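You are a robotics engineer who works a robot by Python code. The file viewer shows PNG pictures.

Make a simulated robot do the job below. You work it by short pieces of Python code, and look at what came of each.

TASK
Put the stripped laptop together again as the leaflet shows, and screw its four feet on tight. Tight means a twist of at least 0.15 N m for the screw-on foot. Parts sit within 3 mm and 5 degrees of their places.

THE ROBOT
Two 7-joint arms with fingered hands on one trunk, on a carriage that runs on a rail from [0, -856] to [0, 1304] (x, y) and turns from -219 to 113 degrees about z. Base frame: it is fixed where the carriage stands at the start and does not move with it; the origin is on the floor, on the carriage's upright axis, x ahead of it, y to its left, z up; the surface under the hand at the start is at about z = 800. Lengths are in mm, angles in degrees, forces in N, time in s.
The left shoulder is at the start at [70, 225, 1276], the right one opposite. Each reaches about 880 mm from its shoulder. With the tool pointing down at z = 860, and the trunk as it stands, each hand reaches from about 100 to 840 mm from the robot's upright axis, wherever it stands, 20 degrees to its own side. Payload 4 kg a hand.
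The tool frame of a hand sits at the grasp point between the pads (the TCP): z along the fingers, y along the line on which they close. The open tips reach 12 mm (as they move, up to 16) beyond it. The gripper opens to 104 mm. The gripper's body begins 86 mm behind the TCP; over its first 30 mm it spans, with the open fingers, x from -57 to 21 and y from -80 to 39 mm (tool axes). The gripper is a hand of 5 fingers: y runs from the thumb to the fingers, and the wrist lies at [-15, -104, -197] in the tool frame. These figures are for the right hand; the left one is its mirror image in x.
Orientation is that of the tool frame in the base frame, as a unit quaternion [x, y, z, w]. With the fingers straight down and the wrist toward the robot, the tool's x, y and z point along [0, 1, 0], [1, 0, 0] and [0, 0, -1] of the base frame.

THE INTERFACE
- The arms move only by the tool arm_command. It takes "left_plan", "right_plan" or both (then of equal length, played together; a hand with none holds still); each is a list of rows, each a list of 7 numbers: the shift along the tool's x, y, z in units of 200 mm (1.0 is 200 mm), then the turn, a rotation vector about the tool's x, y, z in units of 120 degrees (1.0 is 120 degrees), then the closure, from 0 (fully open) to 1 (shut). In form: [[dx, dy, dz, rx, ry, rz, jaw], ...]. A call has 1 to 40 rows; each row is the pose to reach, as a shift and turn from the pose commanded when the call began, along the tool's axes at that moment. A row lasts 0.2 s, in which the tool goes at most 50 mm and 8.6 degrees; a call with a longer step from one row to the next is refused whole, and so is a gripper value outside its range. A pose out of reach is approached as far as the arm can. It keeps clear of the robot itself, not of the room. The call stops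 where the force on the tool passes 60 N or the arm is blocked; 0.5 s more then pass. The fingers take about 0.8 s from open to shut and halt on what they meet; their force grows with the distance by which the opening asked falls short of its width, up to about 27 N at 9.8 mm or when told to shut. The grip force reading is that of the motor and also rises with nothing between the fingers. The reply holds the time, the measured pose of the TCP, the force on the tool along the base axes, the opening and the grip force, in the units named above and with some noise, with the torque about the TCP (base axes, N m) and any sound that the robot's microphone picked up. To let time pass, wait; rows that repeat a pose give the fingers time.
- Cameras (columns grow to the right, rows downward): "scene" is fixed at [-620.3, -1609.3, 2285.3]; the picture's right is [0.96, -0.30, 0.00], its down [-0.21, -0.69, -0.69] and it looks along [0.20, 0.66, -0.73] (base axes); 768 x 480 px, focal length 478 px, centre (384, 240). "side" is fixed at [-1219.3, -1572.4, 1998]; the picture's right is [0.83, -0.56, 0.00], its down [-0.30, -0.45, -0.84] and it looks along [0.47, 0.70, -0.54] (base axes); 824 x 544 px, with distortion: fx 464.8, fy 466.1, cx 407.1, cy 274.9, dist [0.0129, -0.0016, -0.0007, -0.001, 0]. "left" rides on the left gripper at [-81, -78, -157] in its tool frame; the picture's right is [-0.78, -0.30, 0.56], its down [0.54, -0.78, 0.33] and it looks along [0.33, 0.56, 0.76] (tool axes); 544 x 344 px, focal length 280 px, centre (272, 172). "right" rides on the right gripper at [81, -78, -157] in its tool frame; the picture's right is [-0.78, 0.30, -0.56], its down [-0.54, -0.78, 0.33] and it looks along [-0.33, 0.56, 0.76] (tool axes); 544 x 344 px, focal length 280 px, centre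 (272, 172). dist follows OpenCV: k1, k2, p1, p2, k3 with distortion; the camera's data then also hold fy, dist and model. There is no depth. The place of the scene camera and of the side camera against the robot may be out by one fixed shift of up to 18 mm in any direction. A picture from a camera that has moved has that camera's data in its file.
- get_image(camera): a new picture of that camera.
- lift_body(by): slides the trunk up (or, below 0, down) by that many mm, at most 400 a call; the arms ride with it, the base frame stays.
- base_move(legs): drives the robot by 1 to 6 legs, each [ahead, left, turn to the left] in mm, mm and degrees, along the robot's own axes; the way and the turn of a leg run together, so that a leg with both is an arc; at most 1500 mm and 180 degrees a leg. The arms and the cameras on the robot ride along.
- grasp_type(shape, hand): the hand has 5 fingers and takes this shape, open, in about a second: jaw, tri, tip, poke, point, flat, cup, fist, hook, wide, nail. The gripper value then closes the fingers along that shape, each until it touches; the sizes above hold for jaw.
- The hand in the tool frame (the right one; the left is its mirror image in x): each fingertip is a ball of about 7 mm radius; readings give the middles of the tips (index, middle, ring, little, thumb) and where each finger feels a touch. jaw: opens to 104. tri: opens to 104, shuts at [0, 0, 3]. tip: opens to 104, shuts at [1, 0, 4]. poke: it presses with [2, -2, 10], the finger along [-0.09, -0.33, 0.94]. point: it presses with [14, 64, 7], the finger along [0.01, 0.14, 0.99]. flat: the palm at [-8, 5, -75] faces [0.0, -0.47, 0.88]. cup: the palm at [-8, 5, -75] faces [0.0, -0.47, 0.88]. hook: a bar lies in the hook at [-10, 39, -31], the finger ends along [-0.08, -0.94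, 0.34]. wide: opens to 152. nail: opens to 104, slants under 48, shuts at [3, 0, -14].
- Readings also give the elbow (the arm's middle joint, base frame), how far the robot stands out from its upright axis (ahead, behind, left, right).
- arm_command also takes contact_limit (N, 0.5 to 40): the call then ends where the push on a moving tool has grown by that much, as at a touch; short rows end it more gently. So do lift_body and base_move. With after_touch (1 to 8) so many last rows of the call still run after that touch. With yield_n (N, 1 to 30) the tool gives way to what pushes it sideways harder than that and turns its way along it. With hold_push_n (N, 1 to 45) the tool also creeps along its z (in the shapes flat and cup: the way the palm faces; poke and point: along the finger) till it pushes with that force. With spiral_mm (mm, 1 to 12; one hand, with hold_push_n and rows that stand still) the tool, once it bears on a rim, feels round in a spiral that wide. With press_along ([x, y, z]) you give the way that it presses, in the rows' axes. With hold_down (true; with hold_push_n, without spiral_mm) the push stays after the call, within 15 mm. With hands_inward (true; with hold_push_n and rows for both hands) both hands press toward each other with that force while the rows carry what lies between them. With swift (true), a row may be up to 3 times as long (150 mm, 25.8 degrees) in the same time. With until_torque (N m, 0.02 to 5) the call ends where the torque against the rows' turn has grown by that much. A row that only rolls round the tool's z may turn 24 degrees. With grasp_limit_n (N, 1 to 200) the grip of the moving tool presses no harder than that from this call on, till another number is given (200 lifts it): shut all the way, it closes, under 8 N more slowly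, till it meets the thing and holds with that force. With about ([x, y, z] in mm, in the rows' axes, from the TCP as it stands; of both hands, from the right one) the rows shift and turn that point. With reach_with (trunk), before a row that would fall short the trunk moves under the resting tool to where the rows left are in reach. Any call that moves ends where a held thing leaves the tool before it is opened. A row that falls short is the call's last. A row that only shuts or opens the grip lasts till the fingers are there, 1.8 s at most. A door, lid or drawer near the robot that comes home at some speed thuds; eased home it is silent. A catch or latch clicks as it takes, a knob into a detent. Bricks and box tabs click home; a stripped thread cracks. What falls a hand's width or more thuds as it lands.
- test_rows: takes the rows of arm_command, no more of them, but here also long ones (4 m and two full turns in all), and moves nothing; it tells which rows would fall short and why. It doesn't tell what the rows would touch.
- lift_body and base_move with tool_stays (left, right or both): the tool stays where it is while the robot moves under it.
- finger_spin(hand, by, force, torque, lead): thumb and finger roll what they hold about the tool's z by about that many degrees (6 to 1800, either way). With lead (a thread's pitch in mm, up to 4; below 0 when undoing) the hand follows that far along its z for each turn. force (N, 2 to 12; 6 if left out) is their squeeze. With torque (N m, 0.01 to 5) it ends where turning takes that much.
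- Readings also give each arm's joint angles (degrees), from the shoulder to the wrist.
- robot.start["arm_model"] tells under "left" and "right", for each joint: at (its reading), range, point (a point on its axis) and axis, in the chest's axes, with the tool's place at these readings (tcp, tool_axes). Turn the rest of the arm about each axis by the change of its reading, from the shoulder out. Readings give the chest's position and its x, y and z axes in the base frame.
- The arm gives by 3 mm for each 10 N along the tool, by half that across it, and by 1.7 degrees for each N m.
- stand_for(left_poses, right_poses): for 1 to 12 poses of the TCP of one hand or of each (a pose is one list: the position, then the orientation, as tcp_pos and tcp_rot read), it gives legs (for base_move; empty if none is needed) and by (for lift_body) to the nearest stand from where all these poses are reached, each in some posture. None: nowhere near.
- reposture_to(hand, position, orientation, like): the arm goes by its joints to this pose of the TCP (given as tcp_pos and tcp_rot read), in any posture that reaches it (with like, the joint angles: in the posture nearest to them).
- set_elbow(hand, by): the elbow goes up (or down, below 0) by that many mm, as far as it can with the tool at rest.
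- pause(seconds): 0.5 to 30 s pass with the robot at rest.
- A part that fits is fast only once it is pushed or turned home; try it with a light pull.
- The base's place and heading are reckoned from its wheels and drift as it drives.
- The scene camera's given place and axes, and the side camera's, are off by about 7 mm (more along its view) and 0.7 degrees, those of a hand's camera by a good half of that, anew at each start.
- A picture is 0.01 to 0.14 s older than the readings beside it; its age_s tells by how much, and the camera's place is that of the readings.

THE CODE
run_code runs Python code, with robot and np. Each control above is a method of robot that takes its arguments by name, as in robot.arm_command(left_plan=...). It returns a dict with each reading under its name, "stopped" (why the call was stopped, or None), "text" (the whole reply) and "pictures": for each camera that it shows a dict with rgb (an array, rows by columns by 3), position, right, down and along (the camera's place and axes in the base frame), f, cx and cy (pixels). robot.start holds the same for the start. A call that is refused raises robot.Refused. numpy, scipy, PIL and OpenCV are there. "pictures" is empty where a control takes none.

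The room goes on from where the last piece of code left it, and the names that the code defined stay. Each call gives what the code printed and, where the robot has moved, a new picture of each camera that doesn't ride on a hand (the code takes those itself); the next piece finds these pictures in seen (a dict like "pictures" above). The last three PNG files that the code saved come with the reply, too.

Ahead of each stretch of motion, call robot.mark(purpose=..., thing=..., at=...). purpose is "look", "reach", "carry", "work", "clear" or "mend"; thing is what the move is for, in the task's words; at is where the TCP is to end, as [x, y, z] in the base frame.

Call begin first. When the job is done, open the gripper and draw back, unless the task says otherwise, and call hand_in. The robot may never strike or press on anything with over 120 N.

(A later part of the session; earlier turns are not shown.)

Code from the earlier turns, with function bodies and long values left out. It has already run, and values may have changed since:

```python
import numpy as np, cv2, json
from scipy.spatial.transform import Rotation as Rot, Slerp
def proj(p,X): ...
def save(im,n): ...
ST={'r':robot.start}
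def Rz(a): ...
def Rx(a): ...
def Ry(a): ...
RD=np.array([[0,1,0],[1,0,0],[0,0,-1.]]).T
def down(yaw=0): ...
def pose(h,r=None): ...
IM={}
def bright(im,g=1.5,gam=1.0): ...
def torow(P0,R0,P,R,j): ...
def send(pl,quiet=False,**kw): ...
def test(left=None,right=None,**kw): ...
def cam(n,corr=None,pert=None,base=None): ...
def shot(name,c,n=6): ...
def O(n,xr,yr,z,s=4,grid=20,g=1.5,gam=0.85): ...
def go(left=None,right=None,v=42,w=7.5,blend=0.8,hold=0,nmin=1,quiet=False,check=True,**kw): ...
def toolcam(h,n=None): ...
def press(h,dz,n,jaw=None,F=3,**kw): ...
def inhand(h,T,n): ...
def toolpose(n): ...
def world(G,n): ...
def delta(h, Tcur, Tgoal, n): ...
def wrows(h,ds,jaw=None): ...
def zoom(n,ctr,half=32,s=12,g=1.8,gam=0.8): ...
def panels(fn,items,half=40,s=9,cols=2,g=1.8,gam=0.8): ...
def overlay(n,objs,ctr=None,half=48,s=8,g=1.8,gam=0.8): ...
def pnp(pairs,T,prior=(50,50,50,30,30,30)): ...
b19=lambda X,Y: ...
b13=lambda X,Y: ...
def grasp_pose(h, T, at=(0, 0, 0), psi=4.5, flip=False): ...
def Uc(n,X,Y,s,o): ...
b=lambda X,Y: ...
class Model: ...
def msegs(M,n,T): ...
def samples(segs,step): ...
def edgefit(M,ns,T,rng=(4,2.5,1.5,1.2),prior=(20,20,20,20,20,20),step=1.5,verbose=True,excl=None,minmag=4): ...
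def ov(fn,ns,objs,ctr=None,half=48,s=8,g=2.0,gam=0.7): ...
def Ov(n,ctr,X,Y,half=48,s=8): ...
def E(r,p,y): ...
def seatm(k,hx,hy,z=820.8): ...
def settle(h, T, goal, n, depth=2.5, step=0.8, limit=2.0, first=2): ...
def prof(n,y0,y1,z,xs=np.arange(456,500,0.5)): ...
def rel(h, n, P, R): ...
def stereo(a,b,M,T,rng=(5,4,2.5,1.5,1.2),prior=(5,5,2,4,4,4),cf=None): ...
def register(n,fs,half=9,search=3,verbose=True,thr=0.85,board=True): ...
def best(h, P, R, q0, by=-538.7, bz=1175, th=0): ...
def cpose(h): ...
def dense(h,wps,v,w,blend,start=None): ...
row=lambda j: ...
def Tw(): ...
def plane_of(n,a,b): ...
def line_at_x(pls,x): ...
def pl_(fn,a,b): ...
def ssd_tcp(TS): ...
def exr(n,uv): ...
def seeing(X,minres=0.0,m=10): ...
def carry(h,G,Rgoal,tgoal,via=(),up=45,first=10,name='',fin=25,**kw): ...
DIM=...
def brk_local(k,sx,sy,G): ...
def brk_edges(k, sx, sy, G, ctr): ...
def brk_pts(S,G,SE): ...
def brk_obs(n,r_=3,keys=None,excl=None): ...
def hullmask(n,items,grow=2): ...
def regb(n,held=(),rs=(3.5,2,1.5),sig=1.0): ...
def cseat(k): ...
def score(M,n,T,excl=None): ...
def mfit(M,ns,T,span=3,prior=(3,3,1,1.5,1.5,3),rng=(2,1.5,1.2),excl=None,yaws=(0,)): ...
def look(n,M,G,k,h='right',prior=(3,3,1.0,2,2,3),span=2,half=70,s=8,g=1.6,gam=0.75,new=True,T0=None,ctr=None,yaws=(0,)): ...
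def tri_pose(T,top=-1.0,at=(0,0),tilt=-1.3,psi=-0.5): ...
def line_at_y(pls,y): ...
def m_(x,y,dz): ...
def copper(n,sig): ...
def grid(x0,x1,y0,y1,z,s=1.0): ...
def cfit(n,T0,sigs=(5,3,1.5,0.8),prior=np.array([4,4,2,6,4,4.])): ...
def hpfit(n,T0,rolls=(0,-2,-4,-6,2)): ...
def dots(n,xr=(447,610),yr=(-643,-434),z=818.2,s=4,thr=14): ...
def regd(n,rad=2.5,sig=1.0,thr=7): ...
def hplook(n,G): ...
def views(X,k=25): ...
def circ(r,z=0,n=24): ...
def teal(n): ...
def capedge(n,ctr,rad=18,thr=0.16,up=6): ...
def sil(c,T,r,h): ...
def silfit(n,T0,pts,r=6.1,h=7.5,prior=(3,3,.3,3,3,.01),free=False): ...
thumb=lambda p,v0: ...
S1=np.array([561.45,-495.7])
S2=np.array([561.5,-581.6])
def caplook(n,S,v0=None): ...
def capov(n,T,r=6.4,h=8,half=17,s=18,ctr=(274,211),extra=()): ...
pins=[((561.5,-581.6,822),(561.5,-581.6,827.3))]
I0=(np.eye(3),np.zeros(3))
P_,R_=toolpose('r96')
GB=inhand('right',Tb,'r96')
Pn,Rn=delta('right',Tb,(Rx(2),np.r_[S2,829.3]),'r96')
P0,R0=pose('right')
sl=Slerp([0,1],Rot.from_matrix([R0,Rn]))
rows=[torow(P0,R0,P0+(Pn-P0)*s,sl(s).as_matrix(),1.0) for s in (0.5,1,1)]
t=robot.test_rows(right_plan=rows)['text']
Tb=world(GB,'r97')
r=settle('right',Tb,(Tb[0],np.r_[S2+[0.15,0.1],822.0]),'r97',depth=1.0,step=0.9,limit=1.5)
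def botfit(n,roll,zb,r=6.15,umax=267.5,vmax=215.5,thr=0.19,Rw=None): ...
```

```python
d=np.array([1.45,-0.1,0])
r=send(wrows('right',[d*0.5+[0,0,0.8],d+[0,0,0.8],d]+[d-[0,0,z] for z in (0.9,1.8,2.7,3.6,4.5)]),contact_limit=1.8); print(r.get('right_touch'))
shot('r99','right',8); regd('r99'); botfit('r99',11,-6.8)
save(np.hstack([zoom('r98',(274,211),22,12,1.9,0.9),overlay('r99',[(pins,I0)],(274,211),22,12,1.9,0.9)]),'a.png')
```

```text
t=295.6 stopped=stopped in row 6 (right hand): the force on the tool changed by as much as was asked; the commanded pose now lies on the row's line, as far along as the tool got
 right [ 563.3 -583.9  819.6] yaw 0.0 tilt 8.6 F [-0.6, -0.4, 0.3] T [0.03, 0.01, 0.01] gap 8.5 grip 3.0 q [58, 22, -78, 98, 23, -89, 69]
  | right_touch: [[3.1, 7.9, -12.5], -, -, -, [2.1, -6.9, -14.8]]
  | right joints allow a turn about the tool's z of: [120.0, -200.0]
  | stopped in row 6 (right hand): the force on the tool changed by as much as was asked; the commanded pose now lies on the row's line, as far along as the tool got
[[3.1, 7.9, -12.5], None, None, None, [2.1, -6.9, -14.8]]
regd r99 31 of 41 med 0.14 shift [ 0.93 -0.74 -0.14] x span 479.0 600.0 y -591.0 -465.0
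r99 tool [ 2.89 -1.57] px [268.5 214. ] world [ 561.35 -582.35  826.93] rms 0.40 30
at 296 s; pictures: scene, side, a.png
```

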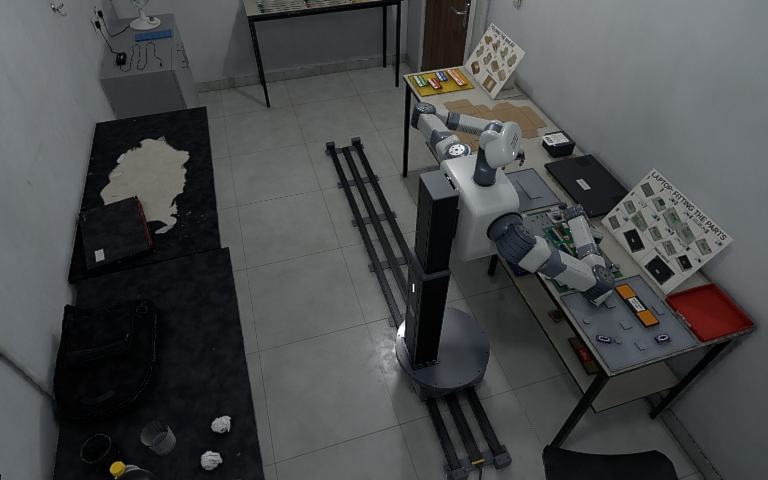

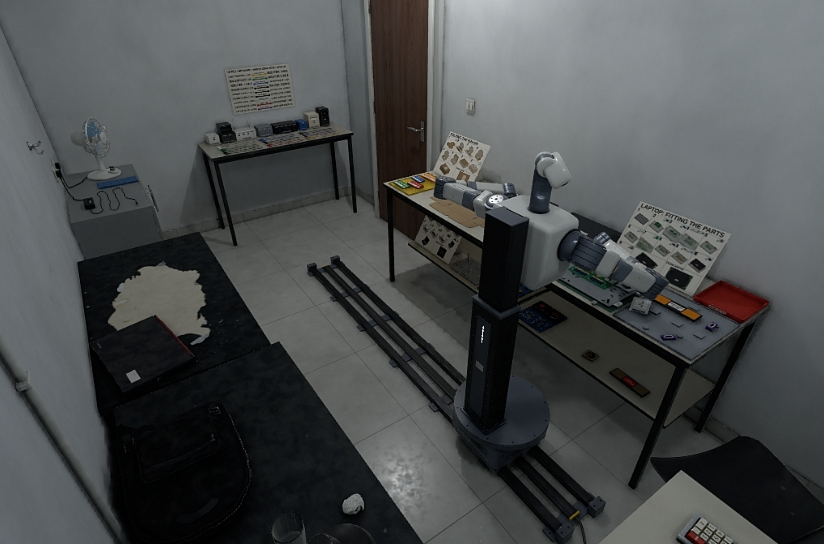

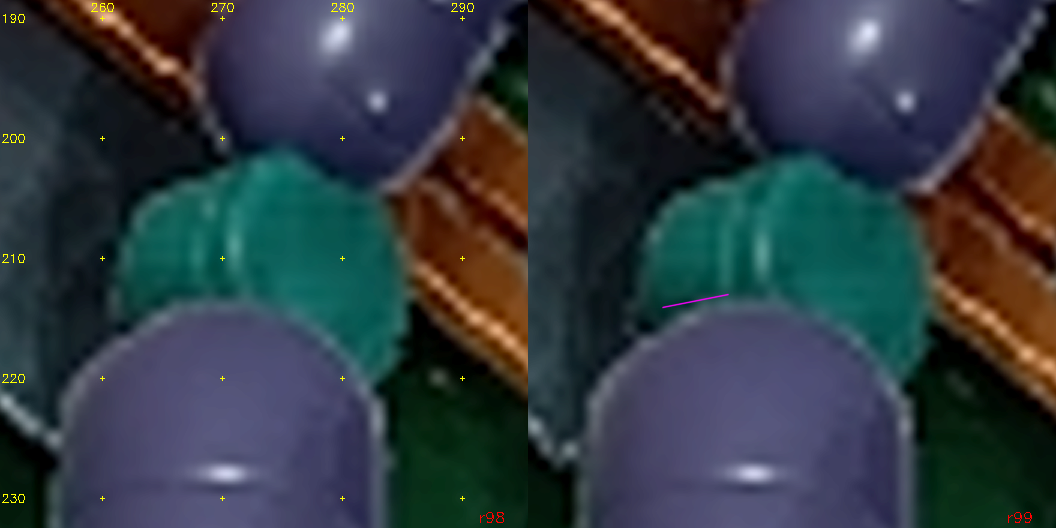

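```python
P_,R_=toolpose('r99'); Tb=(Rx(11)@R_@RD.T,P_+R_@[2.9,-1.55,-6.8])
Pn,Rn=delta('right',Tb,(Ry(-6)@Rx(1)@Tb[0],Tb[1]+[0.2,0.6,0]),'r99'); P0,R0=pose('right')
rows=[torow(P0,R0,Pn-[0,0,z],Rn,1.0) for z in (0,0.7,1.4,2.1,2.8,3.5)]
t=robot.test_rows(right_plan=rows)['text']; assert 'every row is in reach' in t,t
r=send({'right_plan':rows},contact_limit=2.2); print(r.get('right_touch'))
shot('r100','right',8); regd('r100'); botfit('r100',11,-6.8)
save(np.hstack([zoom('r99',(274,211),22,12,1.9,0.9),overlay('r100',[(pins,I0)],(274,211),22,12,1.9,0.9)]),'a.png')
```

```text
t=297.5 stopped=stopped in row 6 (right hand): the force on the tool changed by as much as was asked; the commanded pose now lies on the row's line, as far along as the tool got
 right [ 564.4 -584.1  819.7] yaw 0.0 tilt 9.9 F [1.1, -0.4, 1.2] T [0.04, -0.01, 0.01] gap 7.6 grip 3.4 q [56, 23, -80, 101, 16, -88, 73]
  | right_touch: [[4.1, 5.0, -11.6], -, -, -, [2.4, -8.3, -14.5]]
  | right joints allow a turn about the tool's z of: [110.0, -220.0]
  | stopped in row 6 (right hand): the force on the tool changed by as much as was asked; the commanded pose now lies on the row's line, as far along as the tool got
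[[4.1, 5.0, -11.6], None, None, None, [2.4, -8.3, -14.5]]
regd r100 28 of 36 med 0.14 shift [-0.38 -1.38 -1.35] x span 499.0 600.0 y -591.0 -465.0
r100 tool [ 3.59 -2.81] px [267.1 215.1] world [ 560.55 -580.97  825.64] rms 0.53 32
at 297 s; pictures: scene, side, a.png
```

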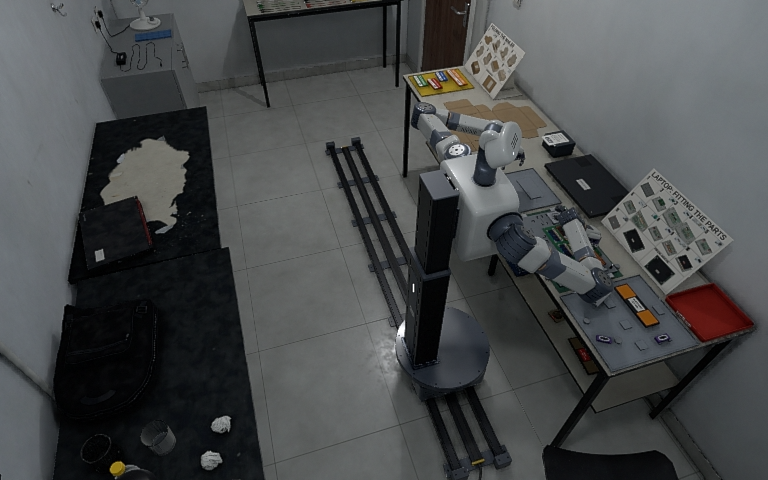

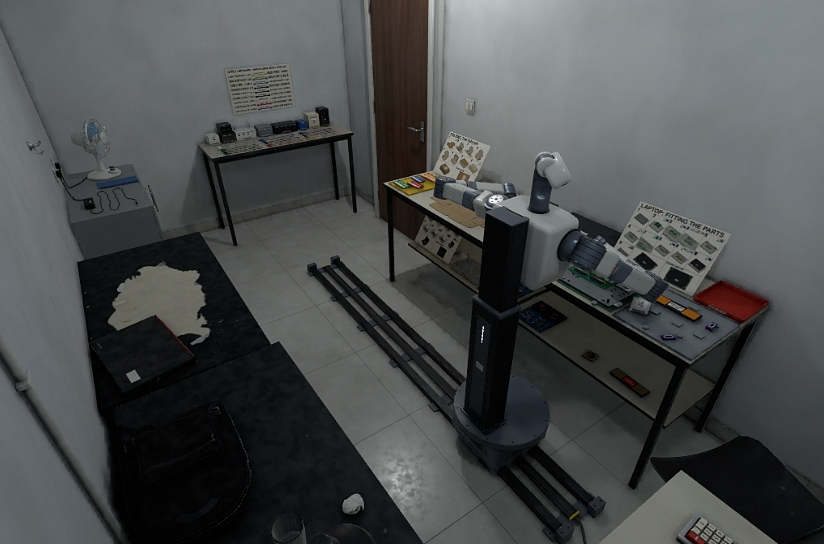

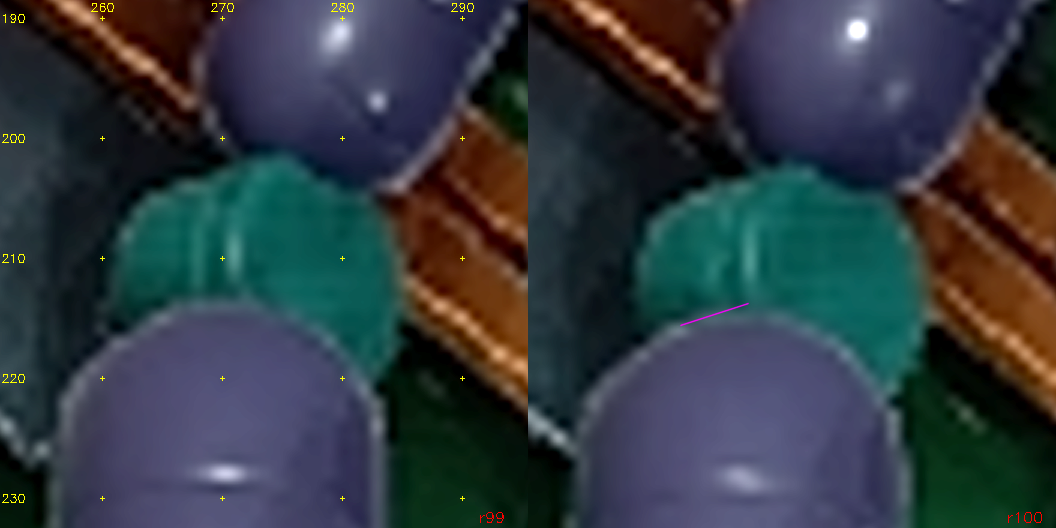

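```python
P0,R0=pose('right'); P_,R_=toolpose('r100')
Rt=Rx(-2)@down(0); Pt=np.r_[S2,839.0]-Rt@np.array([3.0,-1.3,-7.0]); Pg,Rg=rel('right','r100',Pt,Rt)
robot.mark(purpose='work',thing='teal cap',at=(Pg-[0,0,9]).tolist())
sl=Slerp([0,1],Rot.from_matrix([R0,Rg]))
rows=[torow(P0,R0,P0+[0,0,0.3],R0,0.87),torow(P0,R0,P0+[0,0,0.5],R0,0.84),torow(P0,R0,P0+[0,0,1],R0,0.84),torow(P0,R0,P0+[-0.3,0,6],sl(0.3).as_matrix(),0.84),torow(P0,R0,Pg,Rg,0.84),torow(P0,R0,Pg,Rg,0.84)]
t=robot.test_rows(right_plan=rows)['text']; assert 'every row is in reach' in t,t
r=send({'right_plan':rows})
shot('r101','right',8); regd('r101'); print(toolpose('r101')[0])
Tc=(np.eye(3),np.r_[S2,832.0])
save(np.hstack([zoom('r101',(266,213),26,12,1.9,0.9),capov('r101',Tc,r=6.3,half=26,s=12,ctr=(266,213))]),'a.png')
```

```text
t=299.3 stopped=None
 right [ 562.4 -583.8  830.8] yaw -0.3 tilt 1.7 F [0.3, -0.6, 0.0] T [0.02, -0.02, 0.01] gap 17.4 grip 0.0 q [56, 25, -74, 101, 25, -85, 71]
  | right joints allow a turn about the tool's z of: [120.0, -210.0]
regd r101 32 of 42 med 0.10 shift [ 0.46 -1.05 -0.34] x span 472.0 600.0 y -591.0 -465.0
[ 562.44 -584.86  831.33]
at 299 s; pictures: scene, side, a.png
```

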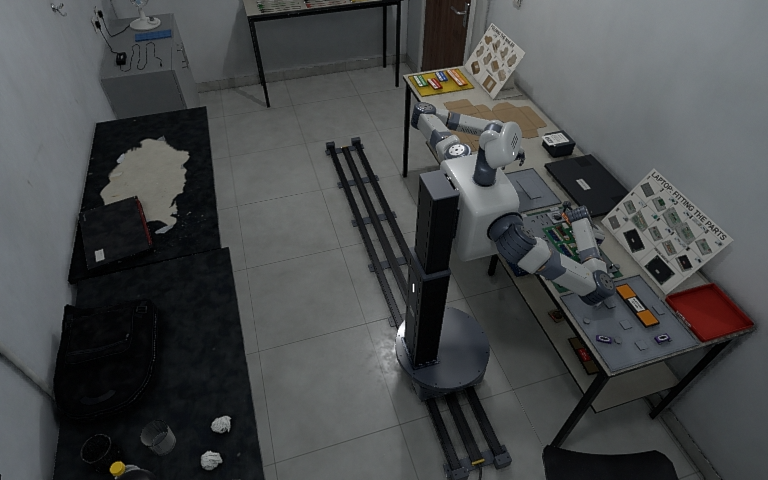

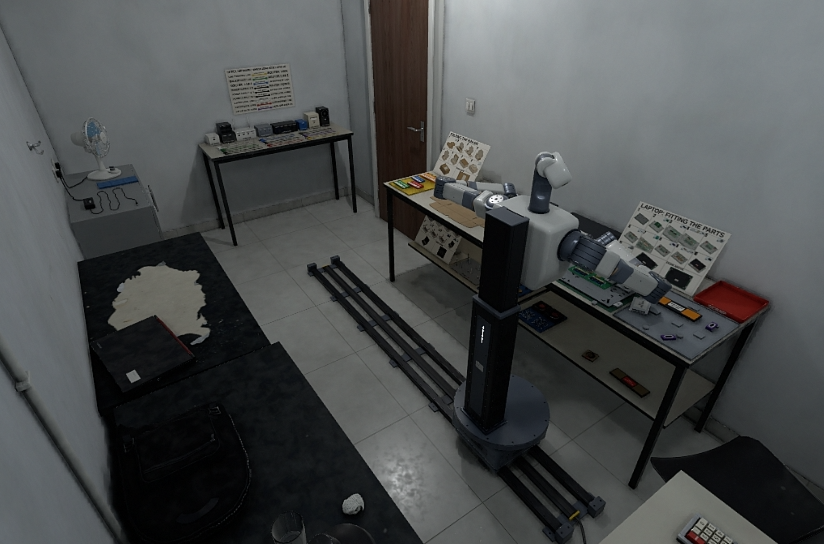

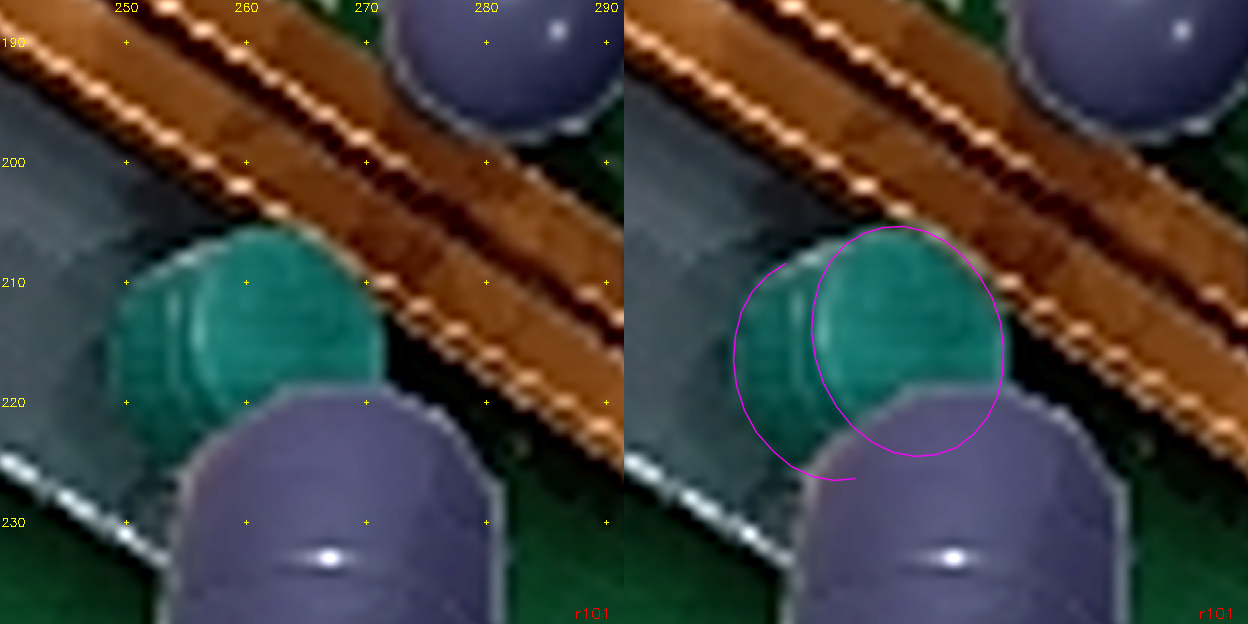

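```python
r=send(wrows('right',[(0.2,-0.2,0),(0.2,-0.2,-1),(0.2,-0.2,-3)],jaw=[1.0,1.0,1.0]),quiet=True)
r=send(wrows('right',[(0,0,-z) for z in (1.5,3,4.5,6,7.5)]),contact_limit=2.0)
r=press('right',0,8,F=18); print(r.get('right_touch'))
```

```text
t=302.7 stopped=stopped in row 5 (right hand): the force on the tool changed by as much as was asked; the commanded pose now lies on the row's line, as far along as the tool got
 right [ 563.9 -583.5  823.4] yaw -0.3 tilt 1.8 F [-0.1, 0.0, 0.4] T [0.04, 0.01, 0.03] gap 0.0 grip 5.9 q [56, 25, -75, 101, 24, -84, 71]
  | right joints allow a turn about the tool's z of: [120.0, -210.0]
  | stopped in row 5 (right hand): the force on the tool changed by as much as was asked; the commanded pose now lies on the row's line, as far along as the tool got
t=304.4 stopped=None
 right [ 565.5 -583.6  821.1] yaw -0.2 tilt 1.7 F [-1.7, -1.3, 18.3] T [0.12, -0.04, -0.04] gap 0.0 grip 5.9 q [55, 25, -75, 100, 23, -83, 71]
  | left_mean force: [-0.09, 0.13, 0.19]
  | right_mean force: [-1.22, -1.26, 14.0]
  | right_touch: [[4.1, 0.4, -11.2], -, -, -, -]
  | right joints allow a turn about the tool's z of: [120.0, -210.0]
  | heard: snap
[[4.1, 0.4, -11.2], None, None, None, None]
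at 304 s; pictures: scene, side
```

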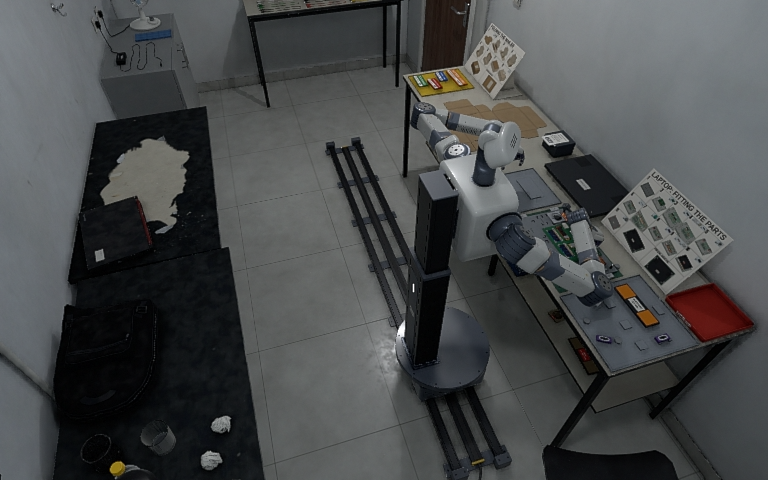

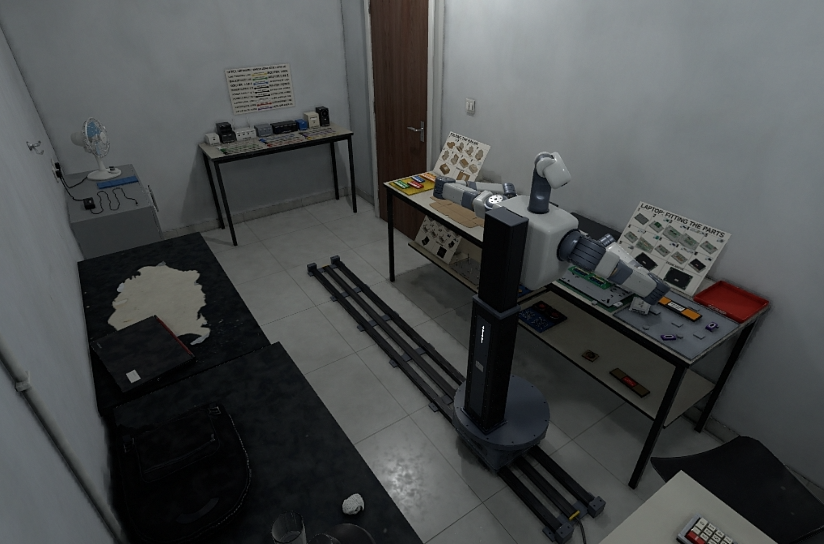

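```python
print(views((380,-979,813),8)); print(views((578,-1041,820),8)); print(DIM)
save(np.hstack([O('r92',(340,430),(-1030,-935),813.5,s=7,grid=10,g=1.3),O('r92',(535,625),(-1090,-995),821,s=7,grid=10,g=1.3)]),'a.png')
```

```text
[(2.5, 'r94', [365, -981, 950]), (2.2, 'r92', [365, -979, 969]), (0.72, 'r2', [240, -893, 1143]), (0.64, 'r1', [240, -894, 1240]), (0.11, 'l26a', [375, 51, 1123]), (0.04, 'l26', [396, 111, 942]), (0.03, 'l27', [396, 105, 925])]
[(0.71, 'r61', [419, -925, 1020]), (0.68, 'r92', [365, -979, 969]), (0.66, 'r94', [365, -981, 950]), (0.38, 'r1', [240, -894, 1240]), (0.12, 'l40', [584, -284, 973]), (0.09, 'l26a', [375, 51, 1123]), (0.03, 'l27', [396, 105, 925]), (0.03, 'l26', [396, 111, 942])]
{'fanL': (32, 32, 12, 12), 'fanR': (32, 32, 12, 12), 'spkL': (11, 25, 7.4, 12), 'spkR': (11, 25, 7.4, 12), 'drive': (35, 50, 12.5, 12.5), 'batt': (30, 95, 12.5, 12.5)}
at 304 s; pictures: a.png
```

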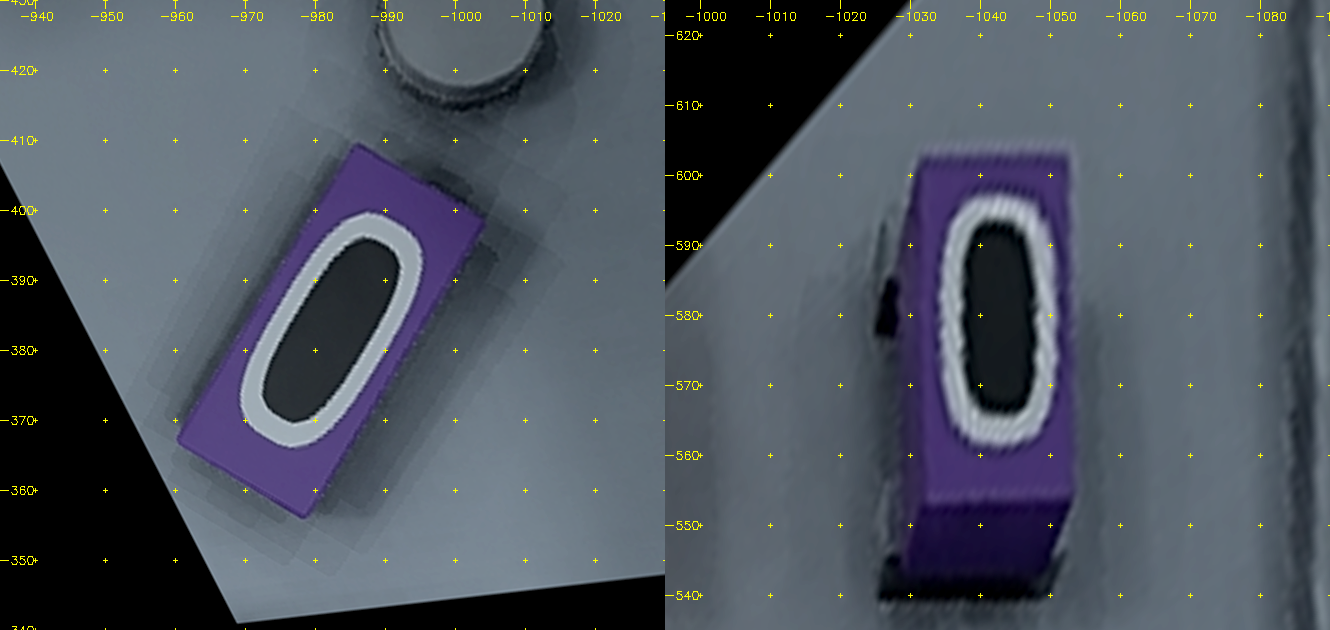

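```python
SPK=Model(boxes=[(-10.9,10.9,-24.9,24.9,-8,0,'s')])
TA=mfit(SPK,['r92'],(Rz(58.7),np.array([382.8,-982.2,812.8])),span=1,prior=(3,3,1,.3,.3,3))
TA2=mfit(SPK,['r94'],TA,span=1,prior=(3,3,1,.3,.3,3))
TBs=mfit(SPK,['r92','r61','r94'],(Ry(5)@Rz(89.5),np.array([578,-1042.5,820.5])),span=2,prior=(3,3,3,6,6,3))
save(np.hstack([overlay('r92',[(msegs(SPK,'r92',TA),TA)],TA[1],80,3,1.3,0.8)]+[overlay(n,[(msegs(SPK,n,TBs),TBs)],TBs[1],40,6,1.3,0.8) for n in ('r92','r61')]),'a.png')
print([ (j['range']) for j in robot.start['arm_model']['right']['joints']] if 'joints' in robot.start['arm_model']['right'] else robot.start['arm_model']['right'])
```

```text
mfit [np.float32(4.89), np.float32(4.89), np.float32(4.88), np.float32(4.84)] t [ 382.73 -981.77  812.67] rpy [-0.03  0.02 58.74]
mfit [np.float32(4.8), np.float32(4.79), np.float32(4.79), np.float32(4.76)] t [ 382.12 -982.11  813.07] rpy [-0.04  0.03 58.53]
mfit [np.float32(13.23), np.float32(13.04), np.float32(12.81), np.float32(12.46)] t [  576.24 -1042.88   819.44] rpy [ 6.49  0.92 88.82]
{'at': [16.0, 143.25, -54.45, 140.26, 45.65, -2.57, 72.16], 'range': [[-66.0, 170.0], [-23.0, 147.0], [-147.0, 147.0], [2.0, 144.0], [-164.0, 164.0], [-115.0, 115.0], [-172.0, 172.0]], 'point': [[70.0, -155.0, 0.0], [70.0, -225.0, 0.0], [47.4, -286.0, 78.6], [8.7, -441.5, 255.7], [79.3, -454.7, 180.0], [212.7, -445.3, 8.4], [245.8, -445.3, -35.5]], 'axis': [[0.0, -1.0, 0.0], [-0.9612, 0.0, -0.2757], [-0.2209, -0.5984, 0.7702], [0.6862, 0.4658, 0.5587], [0.613, 0.0433, -0.7889], [0.7598, -0.3063, 0.5735], [0.6026, 0.0006, -0.798]], 'slides': [False, False, False, False, False, False, False], 'tcp': [317.3, -430.2, -188.8], 'tool_axes': [[-0.0004, 1.0, 0.0004], [1.0, 0.0004, 0.001], [0.001, 0.0004, -1.0]]}
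at 304 s; pictures: a.png
```

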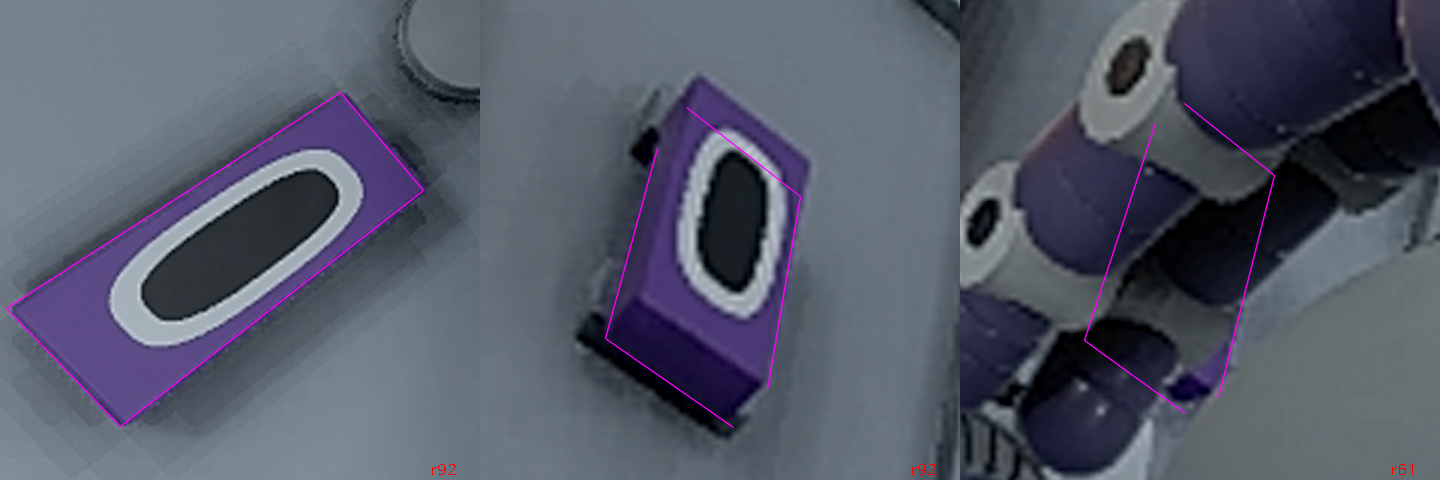

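```python
q0=np.array(ST['r']['right_joint angles'])
for nm,P,ys in [('A',(382.5,-982,798),(-121.3,58.7)),('B',(578,-1042,805),(-91,89)),('spkL',(477.6,-388.2,807),(0,-180)),('spkR',(477.7,-688.5,807),(0,-180))]:
    for y in ys: print(nm,y,best('right',P,down(y),q0,bz=1179))
TBs=mfit(SPK,['r92','r94'],(Rz(89.5),np.array([578.5,-1042.5,820.5])),span=2,prior=(3,3,3,6,6,3))
save(np.hstack([overlay(n,[(msegs(SPK,n,TBs),TBs)],TBs[1],40,6,1.3,0.8) for n in ('r92','r94','r1')]),'a.png')
```

```text
A -121.3 (7, 0.0, [64, 69, -91, 109, 62, -105, 165])
A 58.7 (34, 0.0, [57, 92, -91, 100, 130, -39, -81])
B -91 (30, 0.0, [75, 54, -97, 73, 53, -85, 120])
B 89 (5, 6.2, [70, 38, -72, 7, 114, -94, -124])
spkL 0 (19, 0.0, [66, -4, -96, 88, 29, -89, 96])
spkL -180 (0, 151.9, [74, -23, -144, 10, 164, -100, 172])
spkR 0 (22, 0.0, [52, 48, -81, 122, 23, -77, 78])
spkR -180 (0, 38.6, [95, -23, 147, 60, -138, -91, 166])
mfit [np.float32(10.65), np.float32(10.64), np.float32(10.61), np.float32(10.59)] t [  576.71 -1042.06   821.6 ] rpy [-0.73 -0.11 91.2 ]
at 304 s; pictures: a.png
```

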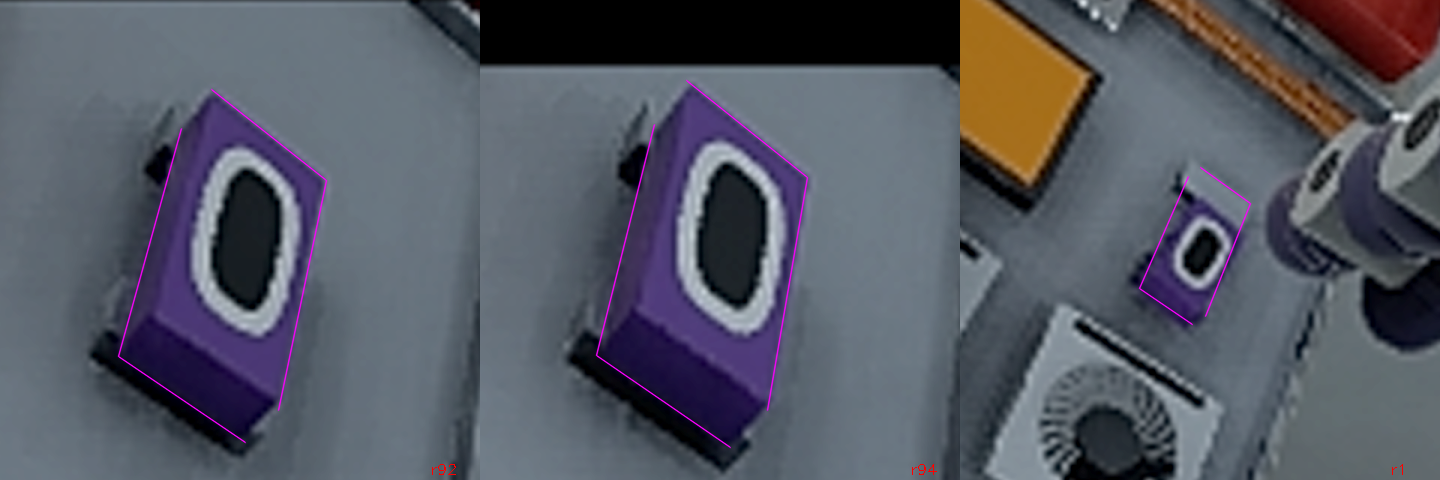

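```python
P0,R0=cpose('right'); Pm,_=pose('right')
Rt=down(58.7-2); Pt=np.array([382.5,-982.0,812.6+8])-Rt@np.array([1.8,-0.8,-6.8])
sl=Slerp([0,1],Rot.from_matrix([R0,Rt]))
W=[(Pm+[0,0,8],R0,1.0,14),(Pm+[-3,-8,30],R0,0.9,30),(np.array([510,-700,875.]),sl(0.45).as_matrix(),0.69),(np.array([440,-850,872.]),sl(0.92).as_matrix(),0.69),(Pt+[5,25,42],Rt,0.69),(Pt+[0,0,18],Rt,0.69),(Pt,Rt,0.69,13)]
print(test(right=W,hold=1))
```

```text
18 rows: every row is in reach
right fingertips at the last pose, as now bent (base frame): [[379.0, -978.0, 832.0], [388.0, -989.0, 874.0], [401.0, -1000.0, 881.0], [410.0, -1008.0, 886.0], [375.0, -988.0, 833.0]]
{'stopped': None, 'text': 'every row is in reach\nright fingertips at the last pose, as now bent (base frame): [[379.0, -978.0, 832.0], [388.0, -989.0, 874.0], [401.0, -1000.0, 881.0], [410.0, -1008.0, 886.0], [375.0, -988.0, 833.0]]', 'every row is in reach': '', 'right fingertips at the last pose, as now bent (base frame)': [[379.0, -978.0, 832.0], [388.0, -989.0, 874.0], [401.0, -1000.0, 881.0], [410.0, -1008.0, 886.0], [375.0, -988.0, 833.0]], 'pictures': {}}
at 304 s; pictures: scene, side
```

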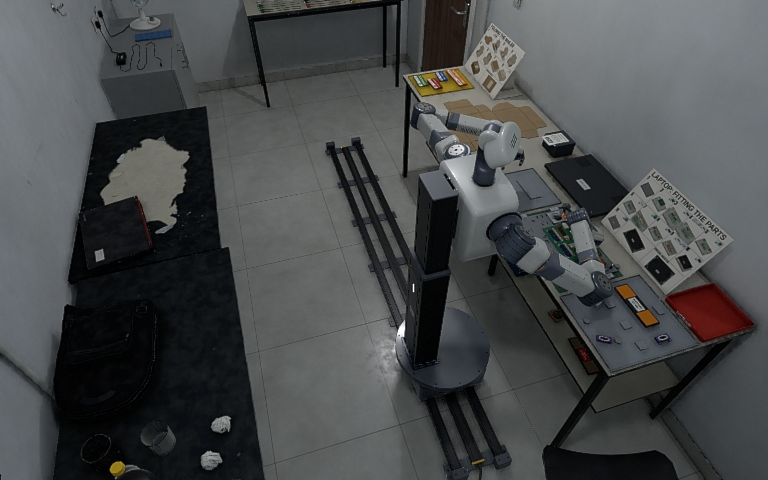

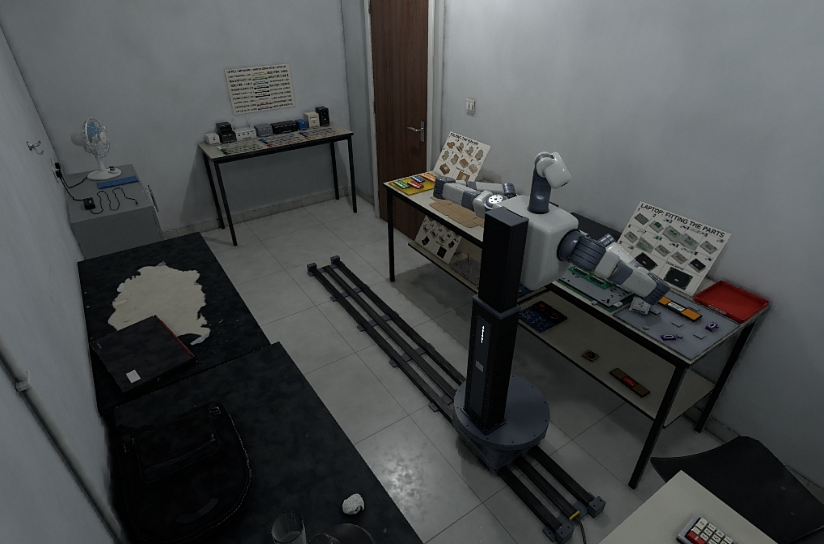

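```python
robot.mark(purpose='reach',thing='speaker',at=Pt.tolist())
r=go(right=W,hold=1)
shot('r102','right',5); print(toolpose('r102')[0],r['right_fingertips'])
T=mfit(SPK,['r102'],TA,span=3,prior=(3,3,1,.3,.3,3)); print(inhand('right',T,'r102')[1])
ov('a',['r102'],[(SPK,T)],half=60,s=8,g=1.4)
save(bright(cv2.resize(IM['r102']['rgb'],None,fx=2,fy=2,interpolation=cv2.INTER_CUBIC),1.4,0.8),'b.png')
```

```text
t=308.3 stopped=None
 right [ 382.6 -983.6  815.3] yaw 56.5 tilt 0.9 F [-1.0, 0.0, -0.8] T [-0.02, -0.02, 0.0] gap 31.9 grip 0.0 q [44, 94, -77, 103, 128, -39, -76]
  | right joints allow a turn about the tool's z of: [20.0, -140.0]
  | heard: pop
[ 382.12 -983.04  815.81] [[2.1, 22.6, -13.7], [-8.0, -4.2, -48.2], [-24.2, -6.7, -54.7], [-36.0, -8.3, -61.9], [1.9, -23.9, -14.6]]
mfit [np.float32(5.34), np.float32(4.93), np.float32(4.85), np.float32(4.66)] t [ 382.01 -982.06  813.84] rpy [-0.05 -0.   59.12]
[0.62 0.79 1.96]
at 308 s; pictures: scene, side, a.png, b.png
```

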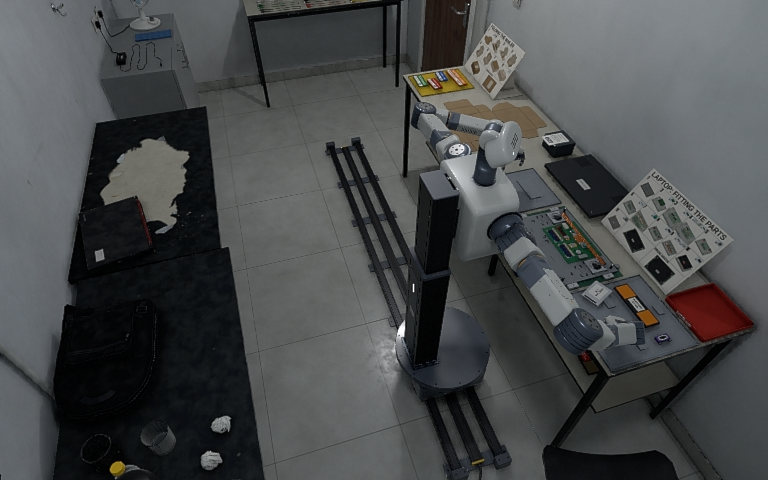

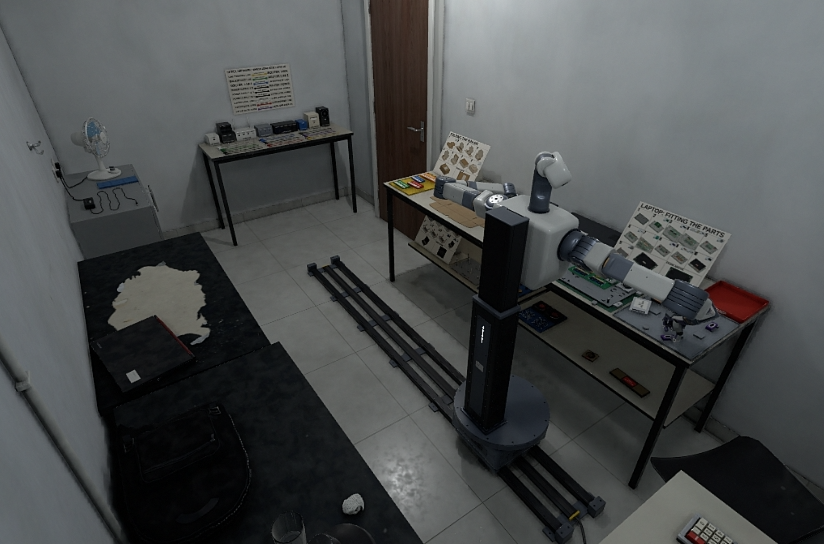

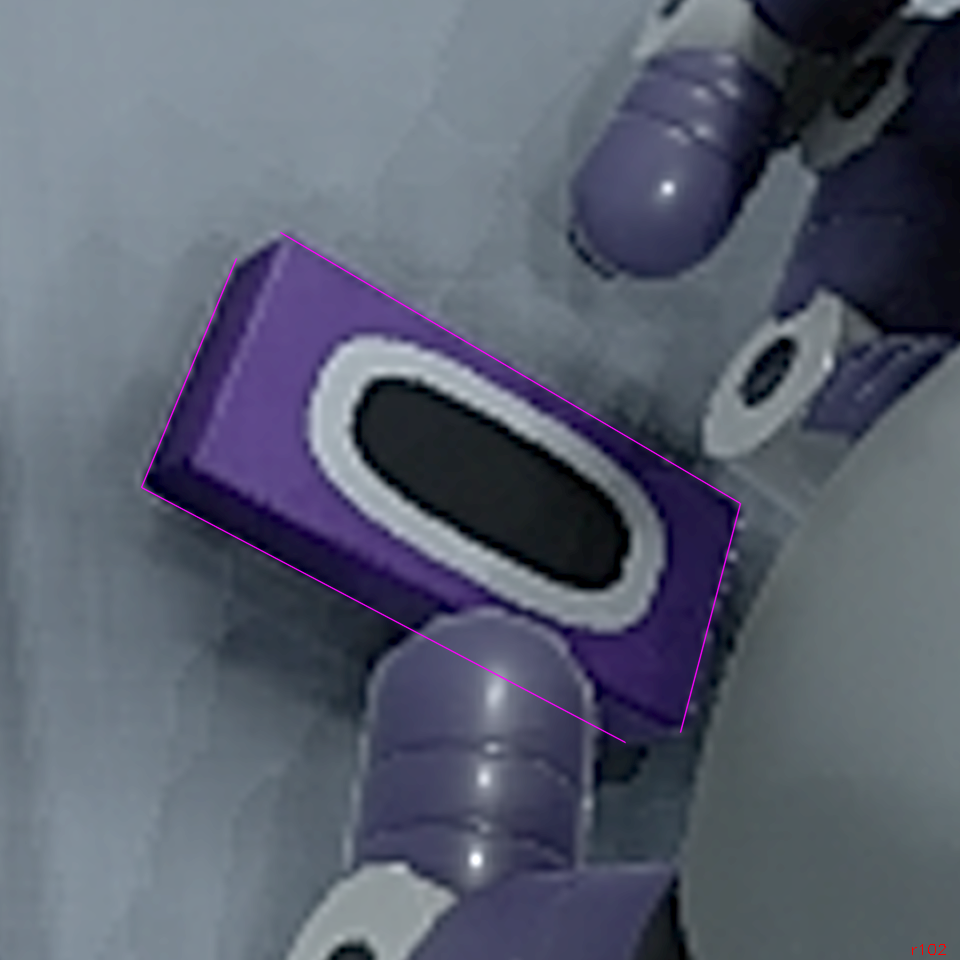

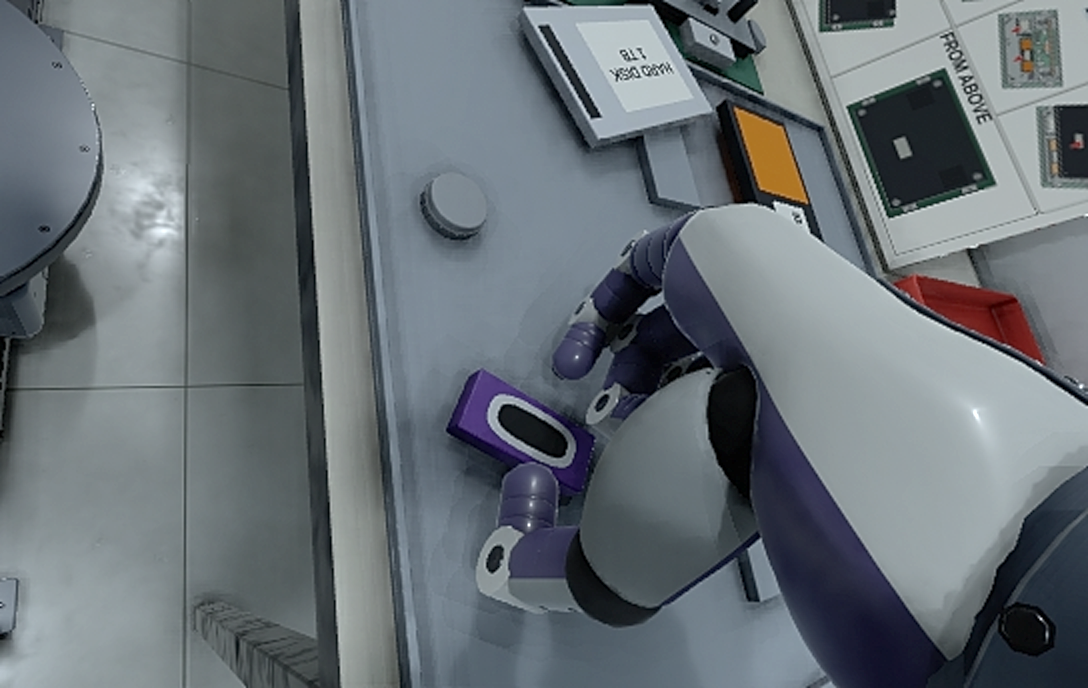

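```python
print(r['text'])
shot('l55','left',10); shot('sc55','scene',12); shot('sd55','side',12)
for n in ('l55','sc55','sd55'): print(n,proj(cam(n),np.r_[S1,830]),proj(cam(n),np.r_[S2,830]))
save(bright(cv2.resize(IM['l55']['rgb'],None,fx=2,fy=2,interpolation=cv2.INTER_CUBIC),1.4,0.8),'a.png')
save(np.hstack([zoom('sc55',(561,-540,825),45,8,1.5,0.8),zoom('sd55',(561,-540,825),45,8,1.5,0.8)]),'b.png')
```

```text
clock: 308.3
left_tcp_pos: [449.2, -119.4, 918.6]
left_tcp_rot: [0.707, 0.707, 0.0, 0.003]
left_wrist_force: [0.2, -0.8, 0.0]
left_torque: [0.01, -0.01, 0.01]
left_finger_gap: 71.8
left_grasp_force: 0.0
left_shape: nail
left_fingertips: [[0.1, 43.0, 4.3], [9.8, -3.4, -47.1], [24.0, -7.5, -54.8], [36.0, -8.1, -61.8], [-0.5, -43.3, 3.7]]
left_joint angles: [107.2, 96.0, -118.3, 123.0, 60.7, -49.6, 37.2]
left_elbow: [55.7, 27.7, 1166.2]
right_tcp_pos: [382.6, -983.6, 815.3]
right_tcp_rot: [0.288, 0.958, -0.007, -0.004]
right_wrist_force: [-1.0, 0.0, -0.8]
right_torque: [-0.02, -0.02, 0.0]
right_finger_gap: 31.9
right_grasp_force: 0.0
right_shape: nail
right_fingertips: [[2.1, 22.6, -13.7], [-8.0, -4.2, -48.2], [-24.2, -6.7, -54.7], [-36.0, -8.3, -61.9], [1.9, -23.9, -14.6]]
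right_joint angles: [43.8, 94.4, -76.6, 102.7, 128.4, -39.1, -75.9]
right_elbow: [69.7, -1104.1, 1189.8]
right joints allow a turn about the tool's z of: [20.0, -140.0]
trunk travel left (down, up): [-673.0, 267.0]
robot x, y, heading: [1.9, -538.1, 0.1]
stands out: [507.0, 228.0, 2063.0, 625.0]
chest position: [0.6, -538.3, 1179.7]
chest axes: [[1.0, 0.0029, 0.0001], [-0.0029, 1.0, 0.0], [-0.0001, 0.0, 1.0]]
heard: pop
l55 [ 718.1  -147.08] [ 904.66 -277.36]
sc55 [572.67 234.3 ] [584.24 248.58]
sd55 [591.47 265.1 ] [606.94 273.21]
at 308 s; pictures: a.png, b.png
```

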